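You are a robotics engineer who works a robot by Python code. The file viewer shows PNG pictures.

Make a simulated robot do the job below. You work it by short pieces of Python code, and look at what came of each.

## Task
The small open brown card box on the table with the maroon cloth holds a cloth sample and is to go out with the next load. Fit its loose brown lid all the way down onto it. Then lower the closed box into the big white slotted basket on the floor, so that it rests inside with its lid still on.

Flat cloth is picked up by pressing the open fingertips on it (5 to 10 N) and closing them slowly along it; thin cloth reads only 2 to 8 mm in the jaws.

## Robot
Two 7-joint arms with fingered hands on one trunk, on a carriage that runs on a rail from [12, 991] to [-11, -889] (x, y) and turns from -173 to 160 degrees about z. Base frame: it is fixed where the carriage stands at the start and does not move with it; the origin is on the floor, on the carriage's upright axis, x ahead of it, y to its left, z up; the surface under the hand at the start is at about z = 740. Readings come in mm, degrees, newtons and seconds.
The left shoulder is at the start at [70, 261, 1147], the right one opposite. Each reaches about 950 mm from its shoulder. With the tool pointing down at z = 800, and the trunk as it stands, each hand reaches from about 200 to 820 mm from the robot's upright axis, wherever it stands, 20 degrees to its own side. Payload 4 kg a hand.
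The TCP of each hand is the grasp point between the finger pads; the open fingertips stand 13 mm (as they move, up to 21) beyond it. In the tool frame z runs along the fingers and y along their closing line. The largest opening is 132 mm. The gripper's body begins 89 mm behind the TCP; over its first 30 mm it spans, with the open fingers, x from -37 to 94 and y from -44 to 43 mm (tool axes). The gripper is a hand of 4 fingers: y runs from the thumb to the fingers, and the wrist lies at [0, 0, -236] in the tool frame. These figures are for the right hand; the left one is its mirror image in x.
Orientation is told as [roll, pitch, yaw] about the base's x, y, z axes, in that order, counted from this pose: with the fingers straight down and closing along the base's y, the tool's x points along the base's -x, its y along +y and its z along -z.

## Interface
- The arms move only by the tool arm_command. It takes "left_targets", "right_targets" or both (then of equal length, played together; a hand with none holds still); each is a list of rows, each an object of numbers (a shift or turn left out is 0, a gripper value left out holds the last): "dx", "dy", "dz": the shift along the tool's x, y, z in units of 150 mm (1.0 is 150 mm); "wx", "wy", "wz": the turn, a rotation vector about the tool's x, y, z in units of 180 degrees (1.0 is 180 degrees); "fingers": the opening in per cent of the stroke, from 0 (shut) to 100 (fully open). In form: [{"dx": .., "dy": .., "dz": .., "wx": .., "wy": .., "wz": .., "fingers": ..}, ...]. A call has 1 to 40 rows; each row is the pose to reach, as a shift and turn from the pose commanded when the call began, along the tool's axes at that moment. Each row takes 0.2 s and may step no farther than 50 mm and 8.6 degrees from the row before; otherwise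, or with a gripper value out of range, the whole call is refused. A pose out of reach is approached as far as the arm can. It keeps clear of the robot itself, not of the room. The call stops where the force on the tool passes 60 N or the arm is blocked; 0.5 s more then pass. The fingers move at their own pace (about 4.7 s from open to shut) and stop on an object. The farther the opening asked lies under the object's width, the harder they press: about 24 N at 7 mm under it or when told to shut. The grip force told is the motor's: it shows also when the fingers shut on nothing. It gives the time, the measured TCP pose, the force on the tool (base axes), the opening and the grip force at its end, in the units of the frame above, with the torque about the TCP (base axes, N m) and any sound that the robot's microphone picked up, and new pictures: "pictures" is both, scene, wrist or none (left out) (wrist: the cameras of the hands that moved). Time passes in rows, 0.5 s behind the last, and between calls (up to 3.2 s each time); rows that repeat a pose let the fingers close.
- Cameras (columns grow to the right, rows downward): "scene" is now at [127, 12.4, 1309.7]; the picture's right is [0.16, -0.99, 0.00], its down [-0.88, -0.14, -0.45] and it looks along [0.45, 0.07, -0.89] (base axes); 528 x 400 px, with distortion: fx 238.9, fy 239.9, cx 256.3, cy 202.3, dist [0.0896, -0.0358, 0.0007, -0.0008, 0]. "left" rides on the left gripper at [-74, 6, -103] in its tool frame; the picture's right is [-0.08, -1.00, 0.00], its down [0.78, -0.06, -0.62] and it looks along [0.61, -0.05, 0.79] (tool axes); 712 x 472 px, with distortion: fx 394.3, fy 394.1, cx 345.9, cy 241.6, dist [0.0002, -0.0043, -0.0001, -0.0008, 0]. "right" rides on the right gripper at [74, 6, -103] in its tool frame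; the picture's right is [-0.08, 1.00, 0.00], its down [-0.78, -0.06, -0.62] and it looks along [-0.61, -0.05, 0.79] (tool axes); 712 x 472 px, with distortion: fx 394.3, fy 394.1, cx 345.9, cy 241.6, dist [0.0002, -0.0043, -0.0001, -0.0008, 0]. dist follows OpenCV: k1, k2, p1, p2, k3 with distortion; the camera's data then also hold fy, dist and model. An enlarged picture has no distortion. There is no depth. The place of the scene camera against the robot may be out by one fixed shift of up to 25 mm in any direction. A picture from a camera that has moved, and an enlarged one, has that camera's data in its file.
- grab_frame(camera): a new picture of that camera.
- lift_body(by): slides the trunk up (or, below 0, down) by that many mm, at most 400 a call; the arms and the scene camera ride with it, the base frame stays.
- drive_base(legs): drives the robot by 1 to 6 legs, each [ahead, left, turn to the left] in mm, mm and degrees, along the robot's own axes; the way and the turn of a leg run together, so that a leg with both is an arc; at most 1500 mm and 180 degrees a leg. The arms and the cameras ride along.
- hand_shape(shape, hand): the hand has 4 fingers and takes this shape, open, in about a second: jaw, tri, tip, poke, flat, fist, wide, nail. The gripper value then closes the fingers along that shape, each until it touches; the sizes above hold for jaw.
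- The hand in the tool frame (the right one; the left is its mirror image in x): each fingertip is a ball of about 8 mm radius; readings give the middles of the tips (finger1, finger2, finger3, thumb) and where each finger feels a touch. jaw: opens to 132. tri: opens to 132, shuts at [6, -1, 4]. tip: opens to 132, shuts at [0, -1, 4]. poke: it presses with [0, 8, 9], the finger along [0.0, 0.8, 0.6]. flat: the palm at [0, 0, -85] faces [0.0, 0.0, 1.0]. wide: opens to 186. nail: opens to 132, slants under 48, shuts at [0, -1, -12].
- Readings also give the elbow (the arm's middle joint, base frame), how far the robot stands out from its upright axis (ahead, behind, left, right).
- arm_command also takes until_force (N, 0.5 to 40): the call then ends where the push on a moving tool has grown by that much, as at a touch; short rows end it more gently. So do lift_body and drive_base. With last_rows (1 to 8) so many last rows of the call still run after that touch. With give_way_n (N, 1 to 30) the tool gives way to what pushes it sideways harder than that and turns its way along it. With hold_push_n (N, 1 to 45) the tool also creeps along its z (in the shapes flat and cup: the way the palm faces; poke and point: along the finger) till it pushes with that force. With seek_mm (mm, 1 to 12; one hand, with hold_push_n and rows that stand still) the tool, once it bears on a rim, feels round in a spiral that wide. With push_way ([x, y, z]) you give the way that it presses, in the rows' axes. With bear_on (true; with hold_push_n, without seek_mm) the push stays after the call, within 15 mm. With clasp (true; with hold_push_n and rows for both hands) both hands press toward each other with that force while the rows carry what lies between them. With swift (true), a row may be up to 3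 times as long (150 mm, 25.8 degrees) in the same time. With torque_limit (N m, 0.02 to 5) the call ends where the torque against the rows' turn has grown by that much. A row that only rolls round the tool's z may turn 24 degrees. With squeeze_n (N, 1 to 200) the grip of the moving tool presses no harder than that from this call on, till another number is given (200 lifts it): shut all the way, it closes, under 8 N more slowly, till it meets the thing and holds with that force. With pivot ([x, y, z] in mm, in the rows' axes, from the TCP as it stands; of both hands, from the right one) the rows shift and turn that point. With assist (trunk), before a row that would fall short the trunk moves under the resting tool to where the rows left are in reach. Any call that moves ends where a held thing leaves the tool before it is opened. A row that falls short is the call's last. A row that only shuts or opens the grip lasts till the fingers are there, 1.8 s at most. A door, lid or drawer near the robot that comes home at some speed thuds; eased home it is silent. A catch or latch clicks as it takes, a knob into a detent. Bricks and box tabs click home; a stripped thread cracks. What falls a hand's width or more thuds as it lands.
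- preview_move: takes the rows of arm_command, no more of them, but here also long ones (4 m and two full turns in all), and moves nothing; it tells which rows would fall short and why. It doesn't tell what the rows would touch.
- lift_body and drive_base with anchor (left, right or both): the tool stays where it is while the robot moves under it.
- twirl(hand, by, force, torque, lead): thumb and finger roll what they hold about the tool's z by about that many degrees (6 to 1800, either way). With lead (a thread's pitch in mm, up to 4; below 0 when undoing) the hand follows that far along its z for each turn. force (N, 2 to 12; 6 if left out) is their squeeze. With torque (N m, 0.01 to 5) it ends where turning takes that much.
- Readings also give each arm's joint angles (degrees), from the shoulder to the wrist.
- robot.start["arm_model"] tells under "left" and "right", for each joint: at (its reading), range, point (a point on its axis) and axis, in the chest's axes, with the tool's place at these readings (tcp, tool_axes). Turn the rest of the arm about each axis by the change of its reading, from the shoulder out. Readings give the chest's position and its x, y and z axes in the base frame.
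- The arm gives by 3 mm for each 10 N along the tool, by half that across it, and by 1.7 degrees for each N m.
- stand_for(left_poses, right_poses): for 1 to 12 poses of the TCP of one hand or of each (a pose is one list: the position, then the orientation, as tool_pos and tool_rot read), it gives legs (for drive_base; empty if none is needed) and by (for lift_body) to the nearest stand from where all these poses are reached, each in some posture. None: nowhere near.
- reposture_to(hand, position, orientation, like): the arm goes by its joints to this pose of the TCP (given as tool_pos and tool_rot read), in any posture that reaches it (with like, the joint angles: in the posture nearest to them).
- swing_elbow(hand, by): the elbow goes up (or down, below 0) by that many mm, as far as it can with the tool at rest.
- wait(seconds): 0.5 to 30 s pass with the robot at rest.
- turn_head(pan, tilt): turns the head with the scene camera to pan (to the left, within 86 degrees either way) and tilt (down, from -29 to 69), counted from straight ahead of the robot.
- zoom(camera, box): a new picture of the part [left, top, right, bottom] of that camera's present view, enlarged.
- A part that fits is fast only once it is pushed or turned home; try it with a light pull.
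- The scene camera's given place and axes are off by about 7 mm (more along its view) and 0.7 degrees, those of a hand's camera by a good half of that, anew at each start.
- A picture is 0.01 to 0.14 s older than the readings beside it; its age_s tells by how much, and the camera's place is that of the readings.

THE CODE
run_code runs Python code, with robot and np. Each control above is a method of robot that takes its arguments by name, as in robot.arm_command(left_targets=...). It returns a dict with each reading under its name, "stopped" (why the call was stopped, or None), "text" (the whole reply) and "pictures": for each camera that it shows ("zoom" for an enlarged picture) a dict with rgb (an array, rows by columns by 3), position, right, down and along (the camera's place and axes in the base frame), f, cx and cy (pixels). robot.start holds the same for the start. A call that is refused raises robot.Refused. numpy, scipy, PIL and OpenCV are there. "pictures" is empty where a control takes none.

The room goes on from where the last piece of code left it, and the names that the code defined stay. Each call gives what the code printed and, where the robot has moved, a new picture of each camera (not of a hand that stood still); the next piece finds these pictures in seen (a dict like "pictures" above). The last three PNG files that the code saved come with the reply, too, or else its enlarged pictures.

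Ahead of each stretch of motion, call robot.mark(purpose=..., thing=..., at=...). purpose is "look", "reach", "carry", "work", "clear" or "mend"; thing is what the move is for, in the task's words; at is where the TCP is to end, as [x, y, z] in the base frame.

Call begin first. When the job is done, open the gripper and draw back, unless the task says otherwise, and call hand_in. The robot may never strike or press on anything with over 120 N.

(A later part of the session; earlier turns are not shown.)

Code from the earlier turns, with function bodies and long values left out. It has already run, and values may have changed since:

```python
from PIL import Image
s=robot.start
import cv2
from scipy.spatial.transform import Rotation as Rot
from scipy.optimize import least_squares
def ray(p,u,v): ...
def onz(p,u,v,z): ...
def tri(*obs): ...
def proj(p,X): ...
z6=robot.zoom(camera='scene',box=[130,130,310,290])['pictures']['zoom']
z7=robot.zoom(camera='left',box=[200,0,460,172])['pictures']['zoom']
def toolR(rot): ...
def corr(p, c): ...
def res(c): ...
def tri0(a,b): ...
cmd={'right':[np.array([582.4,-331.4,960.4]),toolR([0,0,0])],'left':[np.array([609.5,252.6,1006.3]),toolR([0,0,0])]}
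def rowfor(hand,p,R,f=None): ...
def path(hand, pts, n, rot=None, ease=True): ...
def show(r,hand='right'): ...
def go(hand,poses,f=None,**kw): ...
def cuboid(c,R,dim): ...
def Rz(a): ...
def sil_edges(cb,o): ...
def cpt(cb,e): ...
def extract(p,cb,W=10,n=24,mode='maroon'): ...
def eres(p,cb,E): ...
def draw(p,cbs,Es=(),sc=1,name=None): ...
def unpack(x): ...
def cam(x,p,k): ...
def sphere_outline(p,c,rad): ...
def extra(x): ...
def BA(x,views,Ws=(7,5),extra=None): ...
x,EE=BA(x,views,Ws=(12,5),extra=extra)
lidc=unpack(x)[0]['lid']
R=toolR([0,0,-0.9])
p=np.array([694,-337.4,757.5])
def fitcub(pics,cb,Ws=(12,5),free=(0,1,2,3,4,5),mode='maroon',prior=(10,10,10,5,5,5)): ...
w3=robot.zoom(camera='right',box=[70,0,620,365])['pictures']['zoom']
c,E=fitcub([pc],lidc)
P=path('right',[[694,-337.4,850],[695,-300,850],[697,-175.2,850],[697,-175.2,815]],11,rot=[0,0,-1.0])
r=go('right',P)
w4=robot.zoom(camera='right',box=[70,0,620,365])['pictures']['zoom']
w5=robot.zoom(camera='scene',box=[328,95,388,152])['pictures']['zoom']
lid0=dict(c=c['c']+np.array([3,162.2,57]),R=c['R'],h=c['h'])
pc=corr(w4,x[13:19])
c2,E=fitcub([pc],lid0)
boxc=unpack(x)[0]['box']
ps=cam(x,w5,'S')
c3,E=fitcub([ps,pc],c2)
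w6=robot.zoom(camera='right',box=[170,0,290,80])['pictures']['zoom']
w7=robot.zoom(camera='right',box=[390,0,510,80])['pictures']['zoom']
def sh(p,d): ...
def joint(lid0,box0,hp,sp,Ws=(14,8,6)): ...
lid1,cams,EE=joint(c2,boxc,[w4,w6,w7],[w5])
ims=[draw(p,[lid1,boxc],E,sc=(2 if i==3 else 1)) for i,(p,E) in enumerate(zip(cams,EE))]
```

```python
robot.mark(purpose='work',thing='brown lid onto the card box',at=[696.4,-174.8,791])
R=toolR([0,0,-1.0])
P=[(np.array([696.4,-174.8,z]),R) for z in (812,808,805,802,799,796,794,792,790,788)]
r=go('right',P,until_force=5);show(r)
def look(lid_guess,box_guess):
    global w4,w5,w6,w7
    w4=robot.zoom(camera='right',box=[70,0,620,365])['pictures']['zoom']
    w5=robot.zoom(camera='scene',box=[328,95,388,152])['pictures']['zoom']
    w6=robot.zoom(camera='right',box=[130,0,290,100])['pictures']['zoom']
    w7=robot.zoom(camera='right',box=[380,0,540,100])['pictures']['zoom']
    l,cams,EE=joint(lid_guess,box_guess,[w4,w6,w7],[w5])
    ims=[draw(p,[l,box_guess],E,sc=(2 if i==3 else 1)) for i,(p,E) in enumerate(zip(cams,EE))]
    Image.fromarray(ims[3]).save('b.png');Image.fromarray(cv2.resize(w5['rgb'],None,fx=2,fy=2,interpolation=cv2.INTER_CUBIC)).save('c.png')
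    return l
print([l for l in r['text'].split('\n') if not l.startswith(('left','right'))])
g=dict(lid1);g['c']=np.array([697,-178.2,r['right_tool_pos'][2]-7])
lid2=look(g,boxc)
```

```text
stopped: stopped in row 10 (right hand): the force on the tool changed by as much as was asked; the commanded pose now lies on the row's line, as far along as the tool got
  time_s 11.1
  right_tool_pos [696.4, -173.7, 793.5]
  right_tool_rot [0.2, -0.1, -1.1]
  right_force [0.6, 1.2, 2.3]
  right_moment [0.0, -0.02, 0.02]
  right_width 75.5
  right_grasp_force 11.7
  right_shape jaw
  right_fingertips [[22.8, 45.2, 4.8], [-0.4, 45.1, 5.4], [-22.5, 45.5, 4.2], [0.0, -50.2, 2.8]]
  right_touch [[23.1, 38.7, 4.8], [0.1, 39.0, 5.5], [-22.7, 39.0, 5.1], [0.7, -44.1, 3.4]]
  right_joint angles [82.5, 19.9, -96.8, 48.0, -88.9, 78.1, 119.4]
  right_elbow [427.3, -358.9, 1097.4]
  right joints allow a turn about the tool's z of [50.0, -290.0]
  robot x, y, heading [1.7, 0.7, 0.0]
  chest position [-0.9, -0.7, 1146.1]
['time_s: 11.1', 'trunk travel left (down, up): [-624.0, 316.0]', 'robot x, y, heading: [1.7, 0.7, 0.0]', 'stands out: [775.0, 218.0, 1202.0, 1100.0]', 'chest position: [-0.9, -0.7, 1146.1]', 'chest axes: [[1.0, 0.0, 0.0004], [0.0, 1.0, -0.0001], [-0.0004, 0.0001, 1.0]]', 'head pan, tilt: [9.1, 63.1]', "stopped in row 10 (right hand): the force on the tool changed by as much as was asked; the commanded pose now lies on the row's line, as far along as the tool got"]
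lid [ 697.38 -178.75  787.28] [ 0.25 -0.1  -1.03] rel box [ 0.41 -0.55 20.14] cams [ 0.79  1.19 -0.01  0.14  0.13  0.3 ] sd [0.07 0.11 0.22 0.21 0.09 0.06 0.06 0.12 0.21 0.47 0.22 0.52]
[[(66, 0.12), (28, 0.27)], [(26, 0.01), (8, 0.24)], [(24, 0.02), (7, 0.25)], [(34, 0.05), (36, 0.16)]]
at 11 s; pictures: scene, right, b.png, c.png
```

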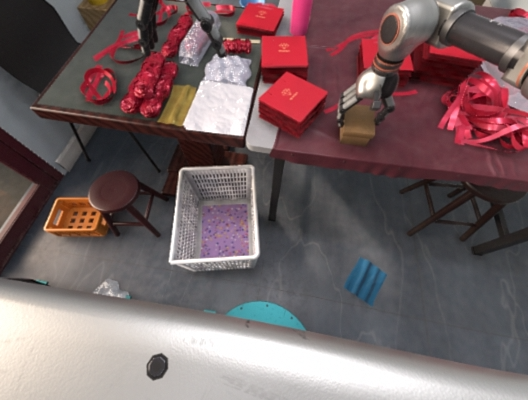

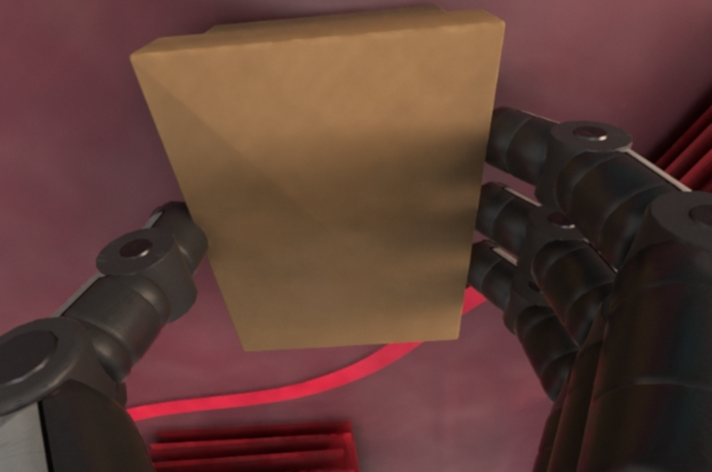

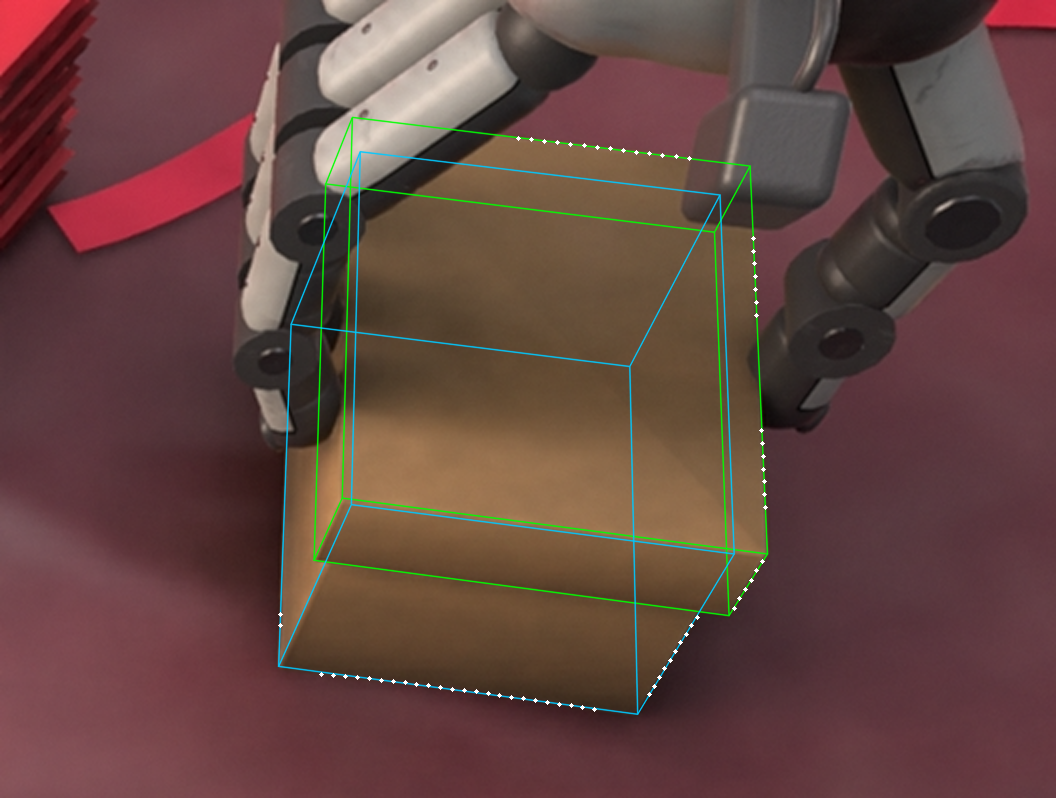

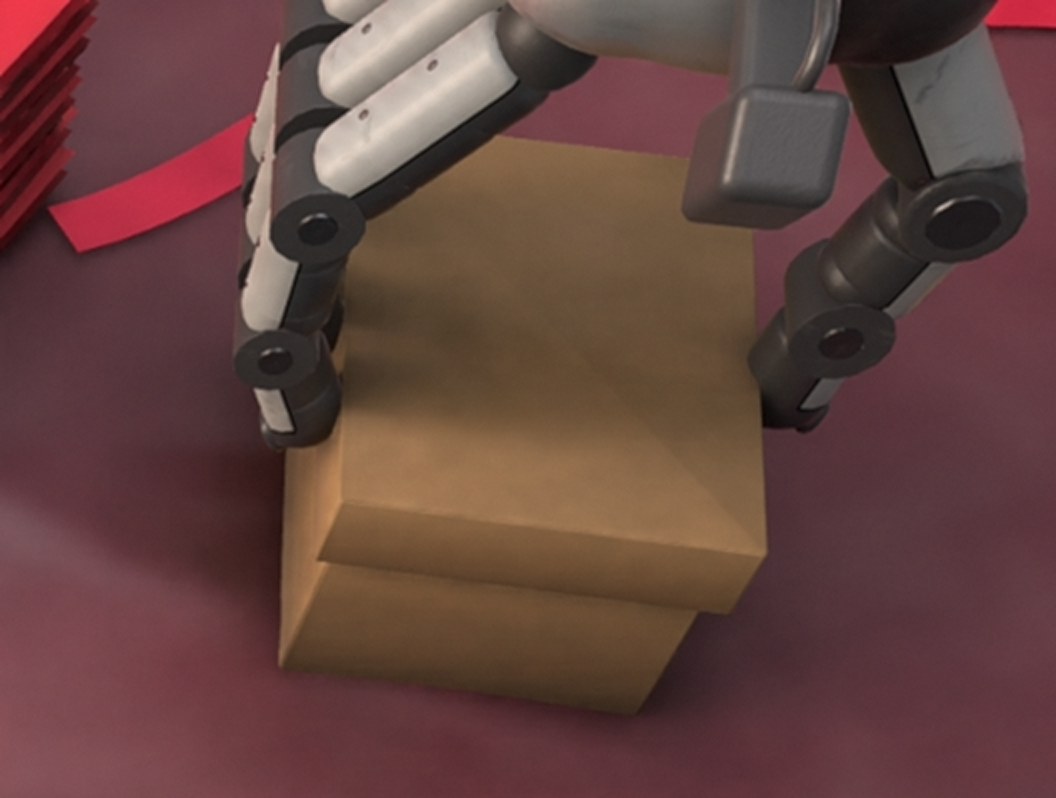

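```python
robot.mark(purpose='work',thing='press the brown lid home',at=[696.4,-174.8,791])
r=robot.arm_command(right_targets=[{'dz':0.0,'fingers':50}]*8,hold_push_n=14,squeeze_n=20);show(r)
cmd['right']=[np.array(r['right_tool_pos']),toolR([0,0,-1.0])]
print([l for l in r['text'].split('\n') if not l.startswith(('left','right'))])
lid3=look(lid2,boxc)
```

```text
stopped: None
  time_s 12.9
  right_tool_pos [698.1, -173.5, 791.4]
  right_tool_rot [0.2, -0.2, -1.1]
  right_force [-0.2, -1.7, 14.4]
  right_mean force [0.21, -0.5, 11.23]
  right_moment [-0.01, 0.01, -0.01]
  right_width 74.7
  right_grasp_force 20.1
  right_shape jaw
  right_fingertips [[23.7, 44.3, 4.6], [-0.2, 44.6, 5.3], [-23.1, 44.3, 5.1], [0.0, -50.2, 2.8]]
  right_touch [[22.4, 37.3, 4.5], [-0.2, 38.7, 5.0], [-23.2, 39.0, 5.5], [0.2, -44.1, 3.0]]
  right_joint angles [82.2, 19.7, -96.8, 47.3, -88.9, 77.9, 119.1]
  right_elbow [429.5, -358.4, 1092.7]
  right joints allow a turn about the tool's z of [50.0, -290.0]
  robot x, y, heading [1.7, 0.7, 0.0]
  chest position [-1.7, 1.2, 1146.7]
['time_s: 12.9', 'trunk travel left (down, up): [-624.0, 316.0]', 'robot x, y, heading: [1.7, 0.7, 0.0]', 'stands out: [775.0, 218.0, 1202.0, 1100.0]', 'chest position: [-1.7, 1.2, 1146.7]', 'chest axes: [[1.0, 0.0, 0.0015], [0.0, 1.0, -0.0003], [-0.0015, 0.0003, 1.0]]', 'head pan, tilt: [9.1, 63.1]']
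lid [ 697.65 -178.61  786.33] [ 0.27 -0.08 -1.17] rel box [ 0.67 -0.41 19.19] cams [-0.18 -0.07  1.09  0.01 -0.29  0.05] sd [0.08 0.12 0.22 0.21 0.09 0.07 0.07 0.12 0.22 0.47 0.21 0.52]
[[(66, 0.15), (24, 0.23)], [(21, 0.01), (5, 0.26)], [(24, 0.03), (4, 0.38)], [(33, 0.06), (37, 0.17)]]
at 13 s; pictures: scene, b.png, c.png
```

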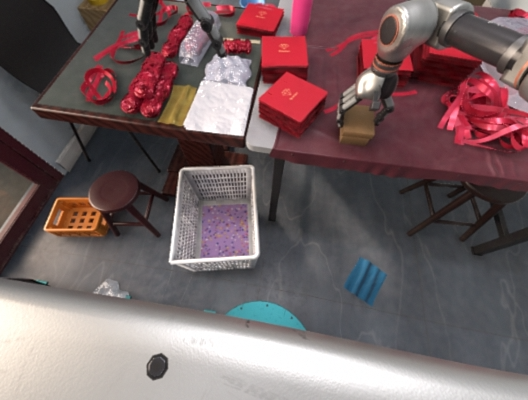

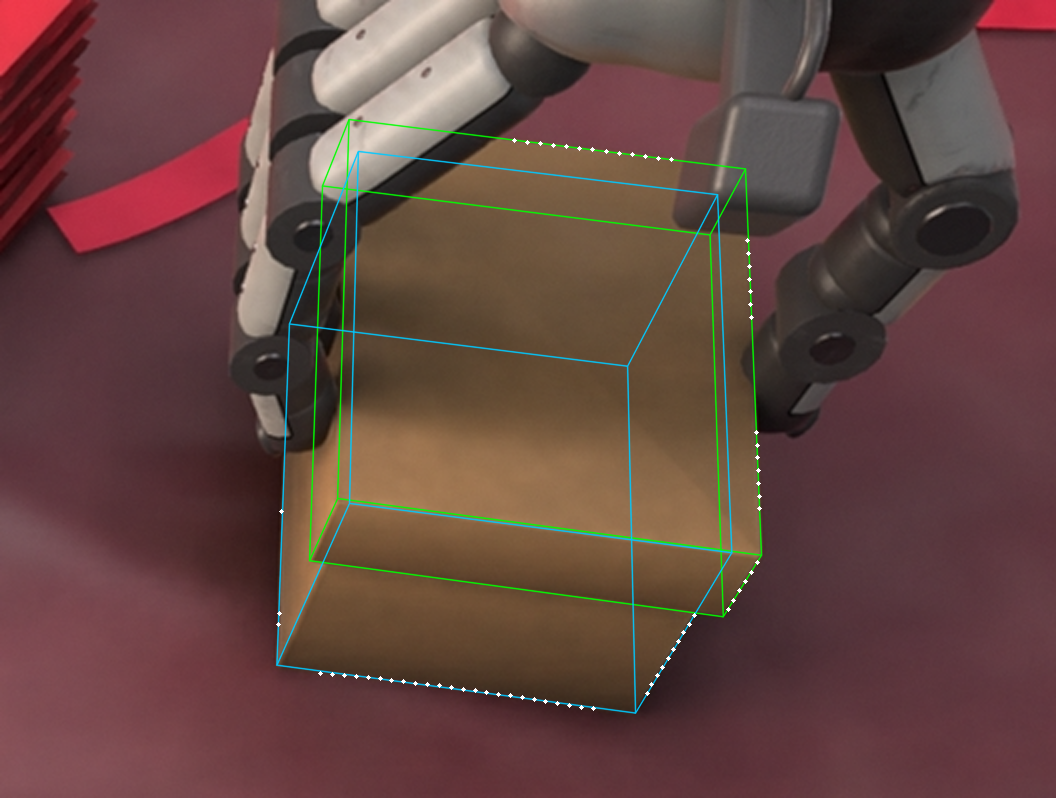

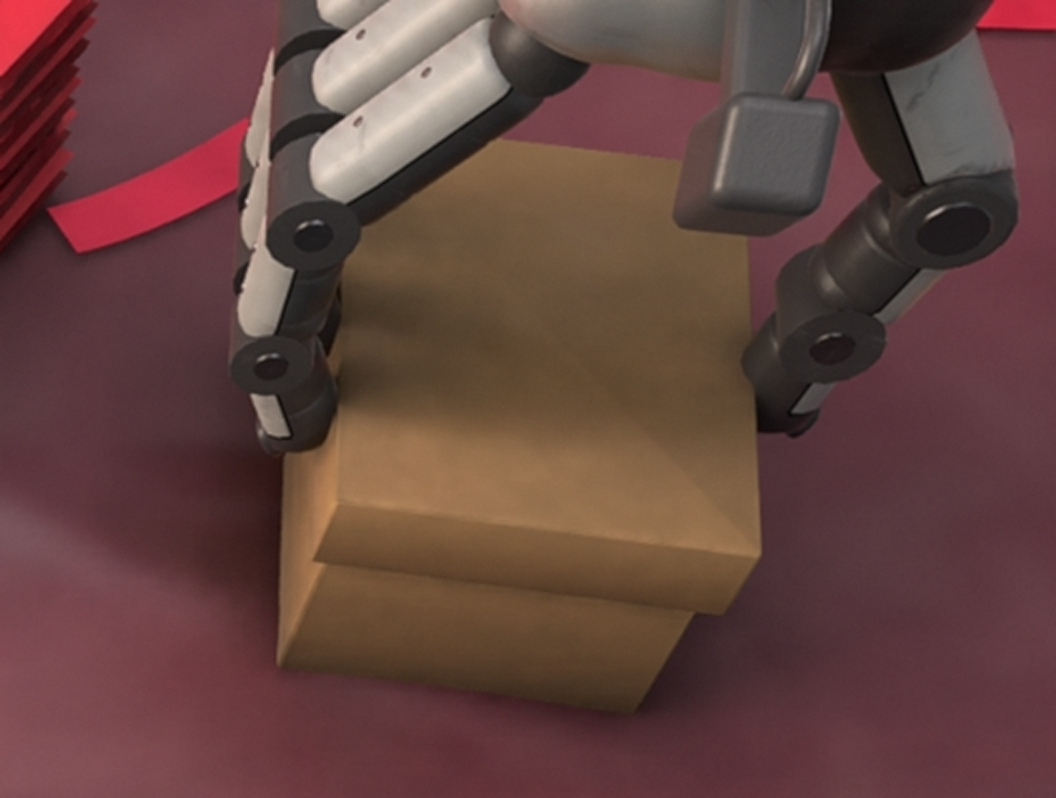

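```python
hr=robot.grab_frame(camera='right')['pictures']['right'];hc=corr(hr,x[13:19]);ps=corr(w5,x[19:25])
tcp=np.array([697.2,-174.6,792.3])
for n,a,b in (('f1 distal',(590,133),(268,365)),('thumb distal',(138,247),(832,348)),('thumb mid',(35,350),(953,226))):
    X,e=tri((hc,*a),(ps,b[0]/2,b[1]/2));print(n,toolR([0,0,-1]).T@(X-tcp),e)
z6c=corr(z6,x[19:25])
print('basket nearL',tri((z6c,275/2,662/2),(z7,163,428)))
print('basket nearR',tri((z6c,712/2,632/2),(z7,615,360)))
print([onz(z6c,u/2,v/2,330) for u,v in ((320,190),(695,172),(725,642),(270,668))])
sc=corr(s['pictures']['scene'],x[19:25])
print('table edges',[onz(sc,u,v,742) for u,v in ((30,108),(245,138),(247,146),(275,150),(400,165),(520,180))])
for yaw in (0,12,40,60,102):
    print(yaw,robot.stand_for(right_poses=[[480,265,500,0,0,yaw],[480,265,45,0,0,yaw]])['text'], '|',robot.stand_for(right_poses=[[480,265,45,0,0,yaw]])['text'])
Image.fromarray(hr['rgb']).save('a.png')
Image.fromarray(cv2.resize(robot.zoom(camera='scene',box=[0,0,300,300])['pictures']['zoom']['rgb'],None,fx=2,fy=2,interpolation=cv2.INTER_CUBIC)).save('b.png')
Image.fromarray(cv2.resize(robot.zoom(camera='scene',box=[200,0,400,170])['pictures']['zoom']['rgb'],None,fx=2,fy=2,interpolation=cv2.INTER_CUBIC)).save('c.png')
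```

```text
f1 distal [ 31.87  54.99 -14.38] [np.float64(0.2), np.float64(0.2)]
thumb distal [ 11.96 -53.39 -17.39] [np.float64(0.6), np.float64(0.6)]
thumb mid [  8.85 -63.78 -46.34] [np.float64(1.1), np.float64(1.1)]
basket nearL (array([292.01, 414.69, 326.35]), [np.float64(0.1), np.float64(0.1)])
basket nearR (array([373.41,  68.07, 320.93]), [np.float64(1.8), np.float64(1.8)])
[array([742.56, 515.79, 330.  ]), array([820.76, 154.83, 330.  ]), array([365.52,  54.28, 330.  ]), array([286.15, 415.6 , 330.  ])]
table edges [array([630.71, 837.44, 742.  ]), array([626.34, 144.96, 742.  ]), array([596.93, 133.43, 742.  ]), array([595.04,  47.58, 742.  ]), array([ 592.74, -306.76,  742.  ]), array([ 588.25, -604.77,  742.  ])]
0 legs: [[2.8, 233.9, 0.0]]
by: -600.0 | legs: [[2.8, 233.9, 0.0]]
by: -600.0
12 legs: [[2.8, 233.9, 0.0]]
by: -600.0 | legs: [[2.8, 233.9, 0.0]]
by: -600.0
40 legs: [[2.8, 233.9, 0.0]]
by: -600.0 | legs: [[2.8, 233.9, 0.0]]
by: -600.0
60 legs: [[2.8, 233.9, 0.0]]
by: -600.0 | legs: [[2.8, 233.9, 0.0]]
by: -600.0
102 legs: [[2.8, 233.9, 0.0]]
by: -600.0 | legs: [[2.8, 233.9, 0.0]]
by: -600.0
at 13 s; pictures: scene, a.png, b.png, c.png
```

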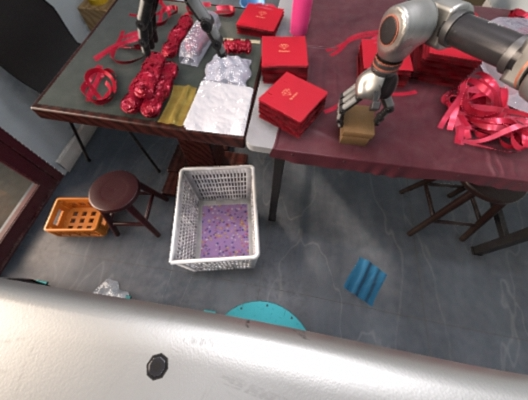

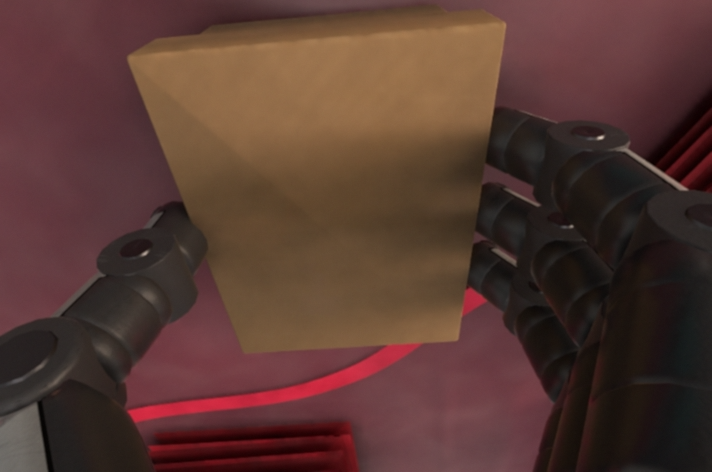

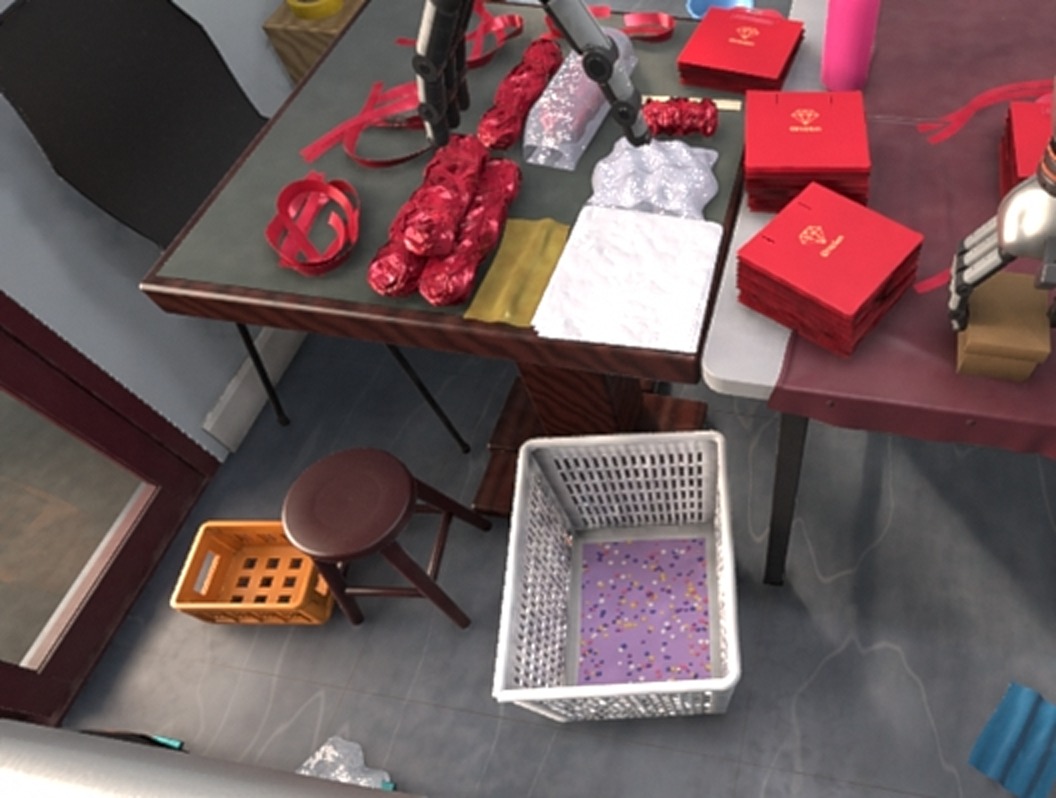

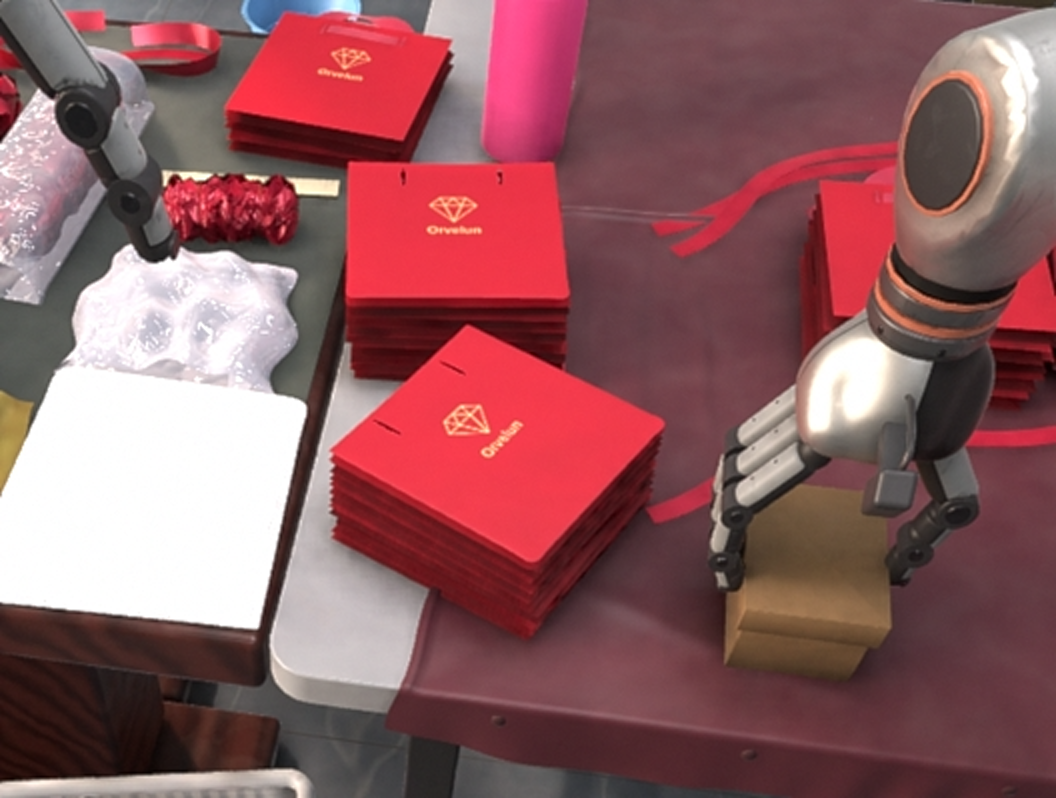

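```python
zz=robot.zoom(camera='scene',box=[200,0,400,170]);print(zz['text']);zc=corr(zz['pictures']['zoom'],x[19:25])
print('stack bottom',onz(zc,650/2,495/2,743),onz(zc,530/2,638/2,743))
for z in(790,805,820):print('top',onz(zc,664/2,425/2,z),onz(zc,536/2,566/2,z))
zb=corr(robot.zoom(camera='scene',box=[0,0,300,300])['pictures']['zoom'],x[19:25])
print('door',onz(zb,215/2,465/2,0),onz(zb,65/2,725/2,0),'leg',onz(zb,773/2,583/2,0))
print('stool feet',[onz(zb,u/2,v/2,0) for u,v in((485,527),(464,624),(354,620))])
for z in(400,450,500):print('stool',onz(zb,349/2,502/2,z),onz(zb,415/2,495/2,z))
pv=robot.preview_move(right_targets=[{'dz':0.18},{'dz':-0.6},{'dx':1.9,'dy':-.4,'dz':-0.6},{'dx':1.75,'dy':-.45,'dz':2.3}]);print(pv)
```

```text
2.47 times; it has an f, cx and cy of its own
stack bottom [787.86 -88.92 743.  ] [651.02 -19.28 743.  ]
top [798.15 -86.17 790.  ] [664.36 -14.66 790.  ]
top [779.12 -83.01 805.  ] [649.13 -13.54 805.  ]
top [760.08 -79.86 820.  ] [633.9  -12.41 820.  ]
door [ 767.05 1376.22    0.  ] [ 159.48 1363.33    0.  ] leg [675.88  31.11   0.  ]
stool feet [array([708.75, 688.44,   0.  ]), array([482.37, 657.76,   0.  ]), array([454.19, 889.97,  -0.  ])]
stool [541.78 717.11 400.  ] [570.62 617.19 400.  ]
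stool [519.28 679.38 450.  ] [546.55 584.89 450.  ]
stool [496.78 641.64 500.  ] [522.48 552.6  500.  ]
{'stopped': None, 'text': 'every row is in reach\nright fingertips at the last pose, as now bent (base frame): [[411.0, -193.0, 435.0], [434.0, -194.0, 435.0], [457.0, -194.0, 435.0], [433.0, -289.0, 437.0]]', 'every row is in reach': '', 'right fingertips at the last pose, as now bent (base frame)': [[411.0, -193.0, 435.0], [434.0, -194.0, 435.0], [457.0, -194.0, 435.0], [433.0, -289.0, 437.0]], 'pictures': {}}
at 13 s; pictures: scene, 057_zoom.png, 058_zoom.png
```

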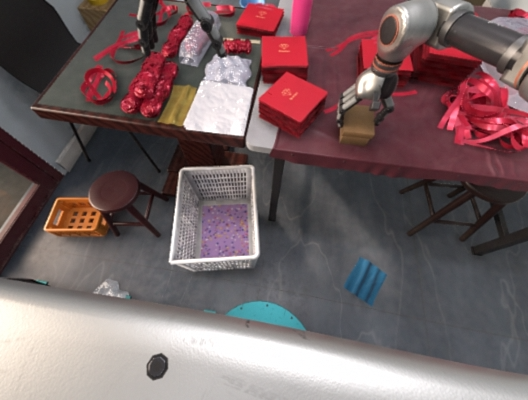

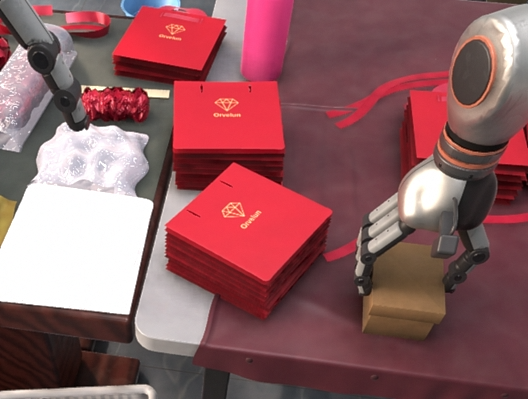

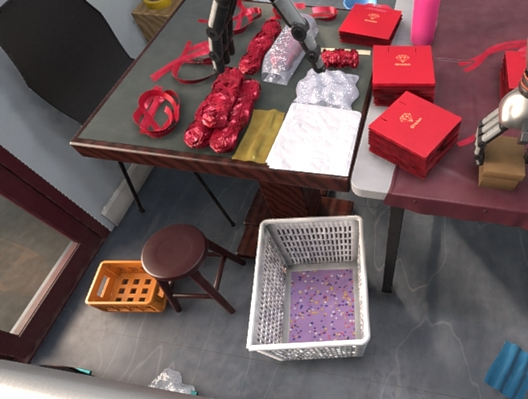

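```python
def sync(r,hand='right'):
    key=hand+' fingertips at the last pose, as now bent (base frame)'
    g=lambda row: np.array(robot.preview_move(**{hand+'_targets':[row]})[key]).mean(0)
    R=toolR(r[hand+'_tool_rot'])
    p=np.mean([g(dict(dx=e/150,dy=e/150,dz=e/150))-R@np.array([e,e,e]) for e in(-.33,0,.33)],0)-R@np.array(r[hand+'_fingertips']).mean(0)
    cmd[hand]=[p,R];print('cmd',p,r[hand+'_tool_rot'])
sync(r);cmd['right'][1]=toolR([0,0,-1.0])
robot.mark(purpose='reach',thing='closed card box, by its body',at=[697.2,-175.8,761.5])
p0=cmd['right'][0].copy();R0=toolR([0,0,-1.0])
top=np.array([697.2,-175.8,791.0]);end=np.array([697.2,-175.8,761.5])
P=[(top,R0)]*3+[(top+(end-top)*e,toolR([3*e,0,-1.05])) for e in (0.1,0.35,0.65,0.9,1.0)]
r=go('right',P,f=75);show(r)
w5=robot.zoom(camera='scene',box=[322,95,392,155])['pictures']['zoom'];draw(corr(w5,x[19:25]),[lid3,boxc],sc=2,name='a.png')
```

```text
cmd [ 697.19 -175.51  784.54] [0.2, -0.2, -1.1]
stopped: None
  time_s 14.8
  right_tool_pos [697.4, -175.5, 761.5]
  right_tool_rot [2.9, 0.2, -1.1]
  right_force [-0.1, -0.2, -0.1]
  right_moment [0.01, 0.03, -0.03]
  right_width 95.4
  right_grasp_force 0.0
  right_shape jaw
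  right_fingertips [[23.4, 57.5, 6.0], [-0.4, 56.4, 4.6], [-22.8, 56.9, 4.7], [-0.4, -58.6, 2.6]]
  right_joint angles [79.0, 19.9, -95.7, 45.3, -87.9, 74.9, 116.4]
  right_elbow [423.5, -357.9, 1075.3]
  right joints allow a turn about the tool's z of [50.0, -280.0]
  robot x, y, heading [1.7, 0.7, 0.0]
  chest position [-0.2, -0.3, 1147.0]
at 15 s; pictures: scene, right, a.png
```

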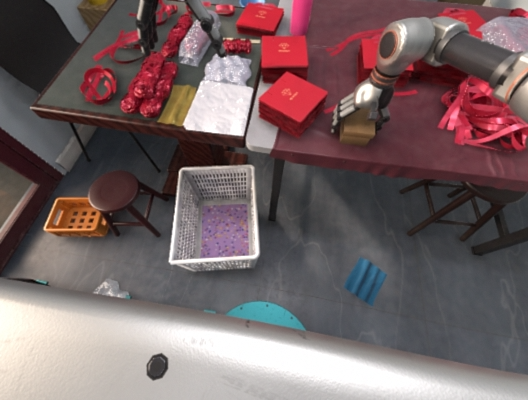

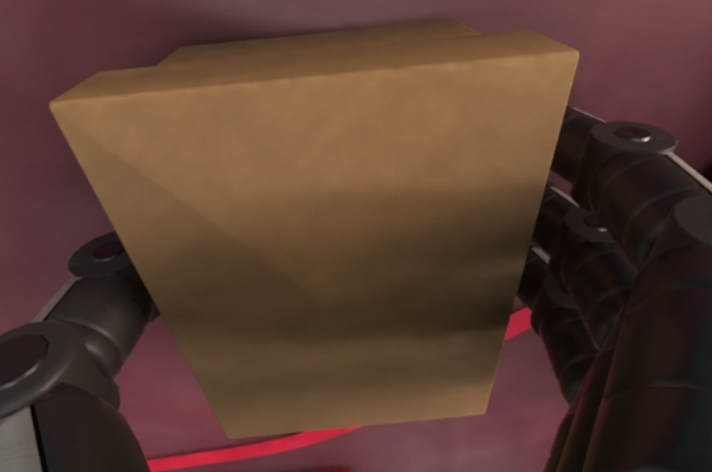

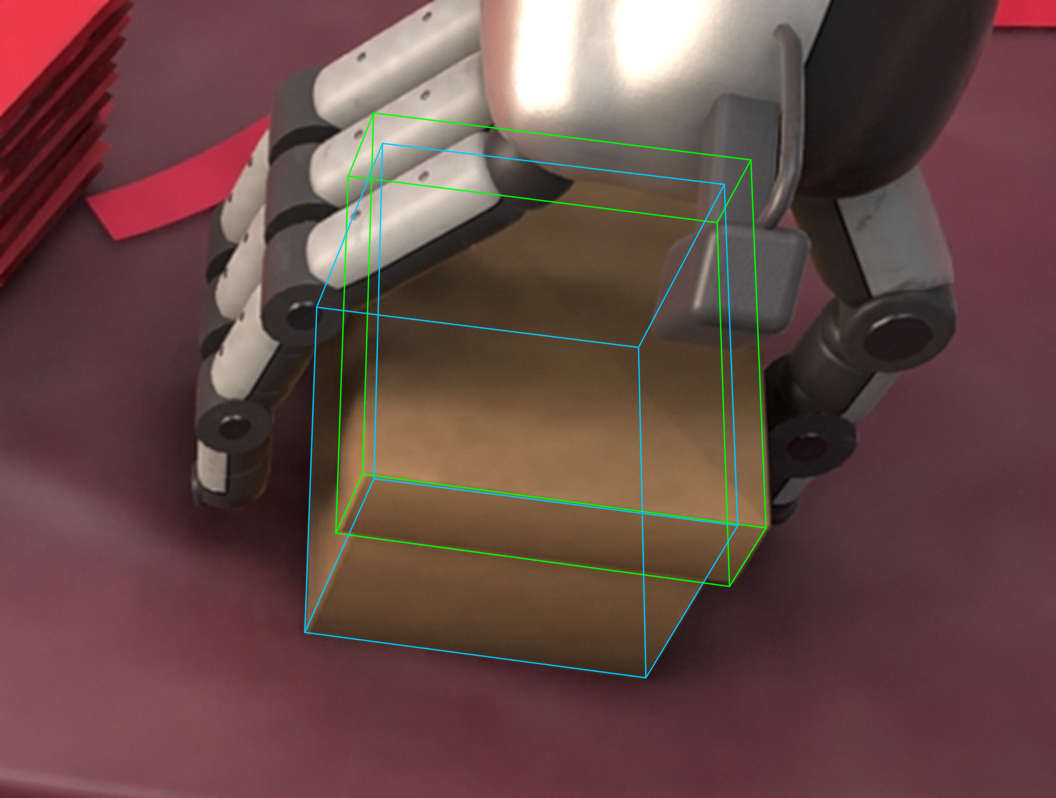

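```python
w4=robot.zoom(camera='right',box=[20,0,680,450])['pictures']['zoom']
w6=robot.zoom(camera='right',box=[40,0,260,140])['pictures']['zoom']
w7=robot.zoom(camera='right',box=[400,0,600,130])['pictures']['zoom']
lid4,cams,EE=joint(lid3,boxc,[w4,w6,w7],[w5])
robot.mark(purpose='reach',thing='closed card box, by its body',at=[697.2,-175.8,761.5])
r=go('right',[tuple(cmd['right'])]*4,f=45,squeeze_n=12);show(r)
w4=robot.zoom(camera='right',box=[20,0,680,450])['pictures']['zoom']
w6=robot.zoom(camera='right',box=[40,0,260,140])['pictures']['zoom']
w7=robot.zoom(camera='right',box=[400,0,600,130])['pictures']['zoom']
w5=robot.zoom(camera='scene',box=[322,95,392,155])['pictures']['zoom']
lid5,cams,EE=joint(lid4,boxc,[w4,w6,w7],[w5])
draw(cams[3],[lid5,boxc],EE[3],sc=2,name='a.png');draw(cams[0],[lid5,boxc],EE[0],name='b.png')
```

```text
lid [ 698.92 -180.13  779.61] [ 0.04 -0.04 -1.11] rel box [ 1.94 -1.93 12.47] cams [ 1.38 -1.76 -5.51  0.41  0.01 -0.11] sd [0.07 0.14 0.11 0.2  0.1  0.1  0.06 0.12 0.07 0.46 0.18 0.52]
[[(70, 0.14), (60, 0.31)], [(24, 0.02), (6, 0.16)], [(24, 0.01)], [(6, 1.43), (48, 0.16)]]
stopped: None
  time_s 16.6
  right_tool_pos [697.4, -175.6, 761.7]
  right_tool_rot [2.9, 0.2, -1.1]
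  right_force [0.0, -0.5, -0.2]
  right_mean force [0.01, -0.08, -0.16]
  right_moment [0.01, 0.03, 0.01]
  right_width 68.9
  right_grasp_force 12.3
  right_shape jaw
  right_fingertips [[23.8, 40.1, 5.2], [0.5, 39.9, 5.1], [-23.0, 40.6, 4.4], [0.2, -47.3, 4.4]]
  right_touch [[23.4, 34.3, 4.9], [0.3, 34.2, 5.4], [-23.6, 33.6, 4.8], [-0.2, -39.6, 4.1]]
  right_joint angles [79.0, 20.0, -95.7, 45.4, -87.9, 74.9, 116.4]
  right_elbow [423.5, -357.9, 1075.3]
  right joints allow a turn about the tool's z of [50.0, -280.0]
  robot x, y, heading [1.7, 0.7, 0.0]
  chest position [-0.3, -0.4, 1147.0]
lid [ 698.98 -176.32  779.59] [-0.32 -0.14 -1.1 ] rel box [ 2.    1.89 12.45] cams [ 1.57 -0.07 -5.96  0.03 -0.38  0.27] sd [0.07 0.1  0.1  0.2  0.07 0.08 0.06 0.09 0.08 0.51 0.25 0.57]
[[(68, 0.08), (70, 0.3)], [(24, 0.02), (4, 0.19)], [(28, 0.02)], [(4, 1.79), (36, 0.39)]]
at 17 s; pictures: scene, right, a.png, b.png
```

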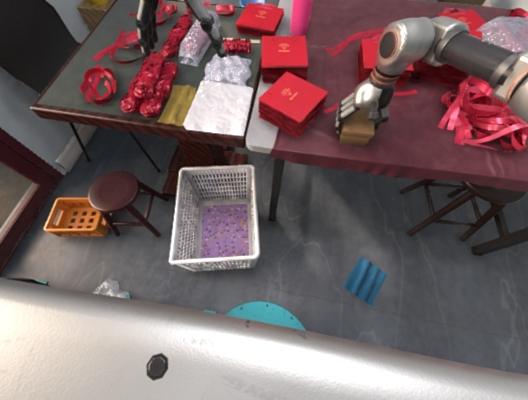

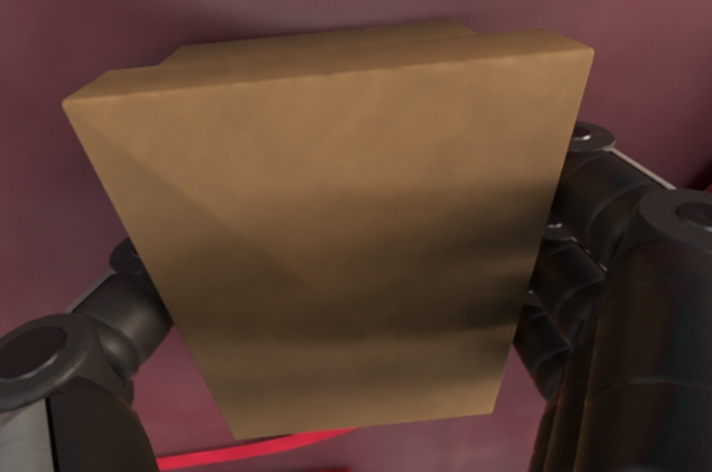

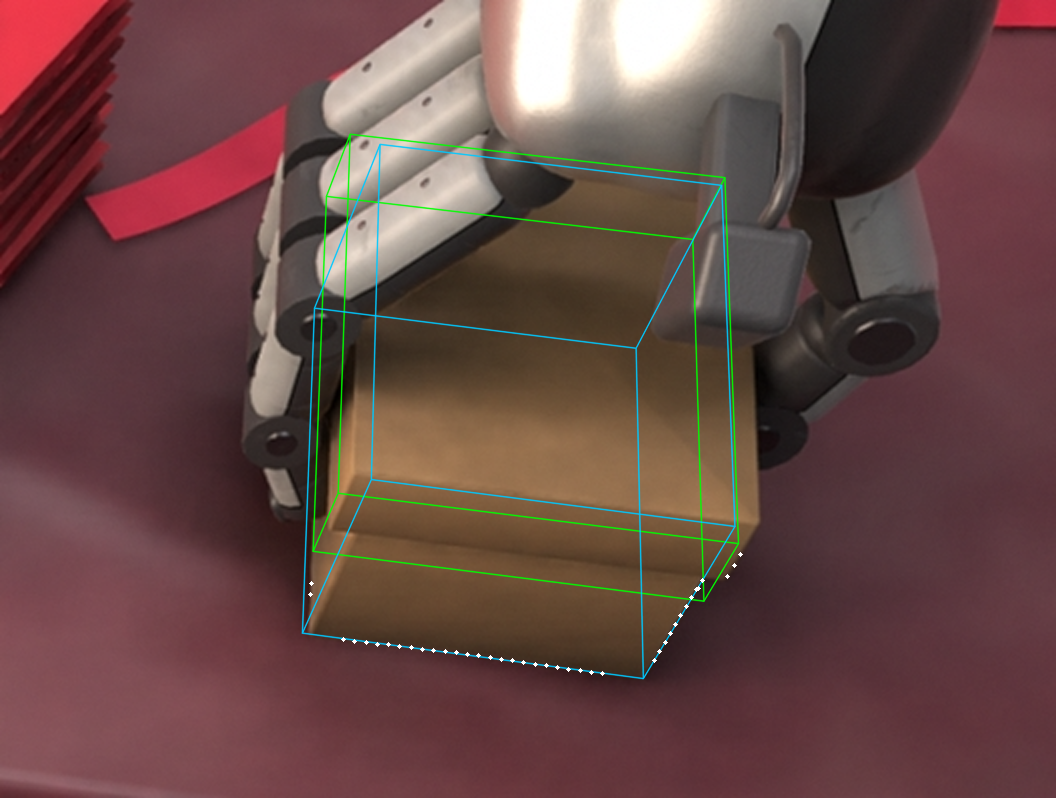

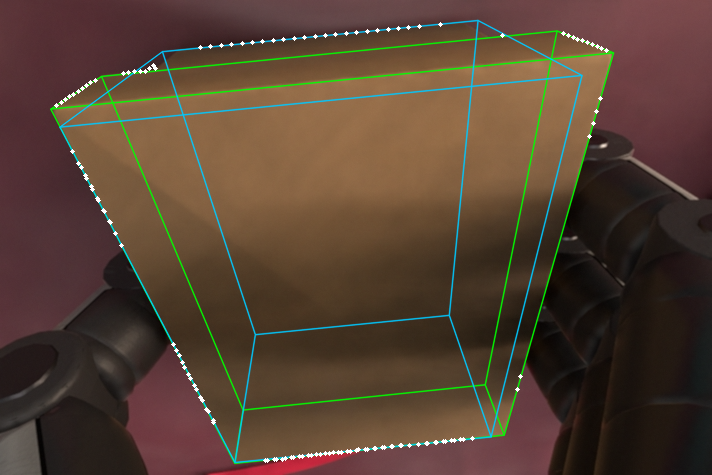

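```python
lidA=dict(lid3);lidA['c']=np.array([697.4,-176.3,785.5])
pc=corr(w4,x[13:19]);lidA,_=fitcub([pc],lidA)
def in_cam(p,cb):
    A=np.stack([p['right'],p['down'],p['along']],1);return A.T@(cb['c']-p['position']),A.T@cb['R']
def from_cam(p,rel,h):
    A=np.stack([p['right'],p['down'],p['along']],1);return dict(c=p['position']+A@rel[0],R=A@rel[1],h=h)
relL=in_cam(pc,lidA);ref=w4
P=path('right',[[697.2,-175.8,850],[640,-188,850],[420,-234,810]],12)
print(np.array([p for p,_ in P]))
print(robot.preview_move(right_targets=[rowfor('right',*q) for q in P])['text'])
robot.mark(purpose='carry',thing='closed card box',at=[420,-234,810])
r=go('right',P);show(r)
w4=robot.zoom(camera='right',box=[20,0,680,450])['pictures']['zoom'];pc=corr(w4,x[13:19])
l,_=fitcub([pc],from_cam(pc,relL,lidA['h']),mode='any');print(in_cam(pc,l)[0]-relL[0])
```

```text
fit c [ 697.38 -176.25  785.55] rpy [-0.32 -0.15 -1.12] sd [0.06 0.07 0.07 0.21 0.08 0.1 ] [(68, 0.08)]
[[ 697.12 -175.82  767.16]
 [ 695.67 -176.12  783.66]
 [ 687.27 -177.91  808.42]
 [ 661.17 -183.42  829.03]
 [ 622.67 -191.53  835.53]
 [ 580.67 -200.35  834.21]
 [ 538.87 -209.12  829.57]
 [ 500.1  -217.24  823.84]
 [ 466.89 -224.19  818.32]
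 [ 441.44 -229.52  813.86]
 [ 425.45 -232.86  810.99]
 [ 420.   -234.    810.  ]]
every row is in reach
right fingertips at the last pose, as now bent (base frame): [[398.0, -193.0, 807.0], [421.0, -193.0, 807.0], [444.0, -194.0, 807.0], [419.0, -280.0, 804.0]]
stopped: None
  time_s 19.5
  right_tool_pos [421.0, -233.9, 809.3]
  right_tool_rot [2.9, 0.1, -1.1]
  right_force [-0.2, 0.8, 0.1]
  right_moment [-0.01, 0.0, -0.01]
  right_width 68.7
  right_grasp_force 12.0
  right_shape jaw
  right_fingertips [[23.8, 40.1, 5.2], [0.5, 39.9, 5.1], [-23.0, 40.6, 4.4], [0.2, -47.3, 4.4]]
  right_touch [[23.2, 34.3, 5.1], [0.6, 33.9, 4.7], [-22.8, 34.4, 4.9], [0.3, -39.4, 3.5]]
  right_joint angles [83.6, 55.6, -99.6, 117.3, -98.7, 75.9, 153.8]
  right_elbow [304.5, -549.8, 1115.9]
  right joints allow a turn about the tool's z of [20.0, -320.0]
  robot x, y, heading [1.7, 0.7, 0.0]
  chest position [-0.2, -0.4, 1146.6]
fit c [ 418.77 -237.54  835.3 ] rpy [-0.3  -0.33 -1.12] sd [0.06 0.08 0.07 0.2  0.09 0.11] [(64, 0.07)]
[-0.13  0.03  0.03]
at 19 s; pictures: scene, right, 078_zoom.png
```

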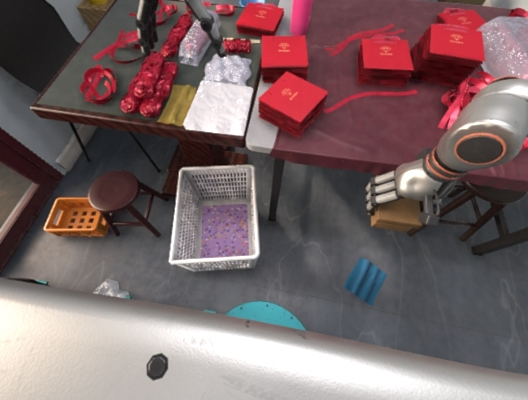

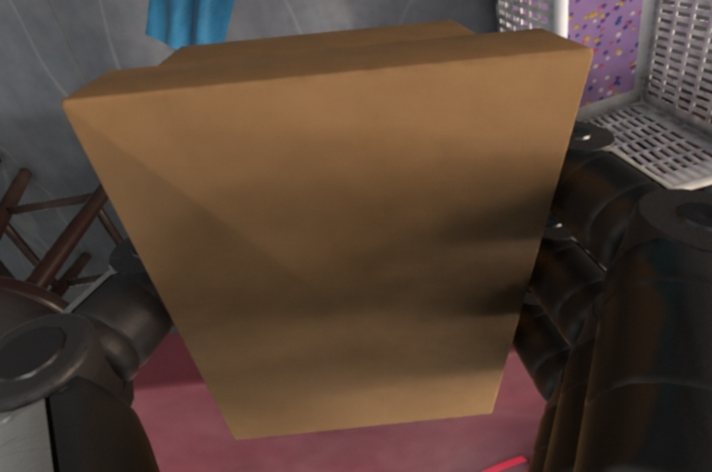

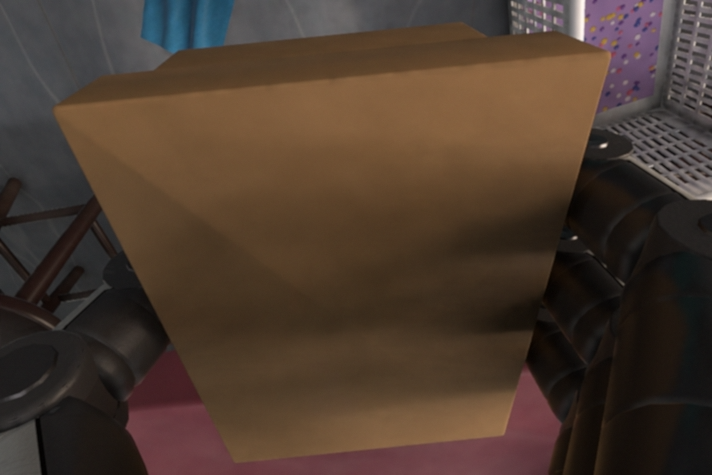

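```python
robot.mark(purpose='carry',thing='closed card box to the white basket',at=[485,267,810])
r=robot.drive_base(legs=[[3,260,30]]);print(r['text'])
```

```text
time_s: 21.7
left_tool_pos: [405.2, 769.8, 1006.0]
left_tool_rot: [-0.1, 0.0, 29.9]
left_force: [0.2, -0.2, -0.4]
left_moment: [-0.02, 0.0, 0.0]
left_width: 131.8
left_grasp_force: 0.1
left_shape: jaw
left_fingertips: [[-22.8, 74.2, 4.8], [0.7, 74.1, 5.0], [22.8, 73.9, 4.7], [-0.3, -75.8, 4.3]]
left_joint angles: [95.2, 40.1, -82.8, 77.3, -88.4, 101.2, -52.3]
left_elbow: [88.6, 847.0, 1181.0]
right_tool_pos: [483.6, 252.5, 809.1]
right_tool_rot: [3.1, -0.2, 28.8]
right_force: [0.1, -0.1, -0.2]
right_moment: [-0.05, 0.01, -0.01]
right_width: 68.7
right_grasp_force: 12.0
right_shape: jaw
right_fingertips: [[23.8, 40.1, 5.2], [0.5, 39.9, 5.1], [-23.0, 40.6, 4.4], [0.2, -47.3, 4.4]]
right_touch: [[23.0, 34.6, 4.5], [0.0, 34.5, 5.4], [-22.5, 33.5, 5.0], [0.6, -38.3, 3.9]]
right_joint angles: [83.6, 55.6, -99.5, 117.5, -98.9, 75.8, 154.0]
right_elbow: [541.2, -79.0, 1114.4]
trunk travel left (down, up): [-623.0, 317.0]
robot x, y, heading: [4.1, 247.7, 30.1]
stands out: [710.0, 788.0, 884.0, 1220.0]
chest position: [2.2, 246.9, 1145.8]
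chest axes: [[0.867, 0.4982, -0.0002], [-0.4982, 0.867, -0.0012], [-0.0004, 0.0011, 1.0]]
head pan, tilt: [9.1, 63.1]
at 22 s; pictures: scene, right, left
```

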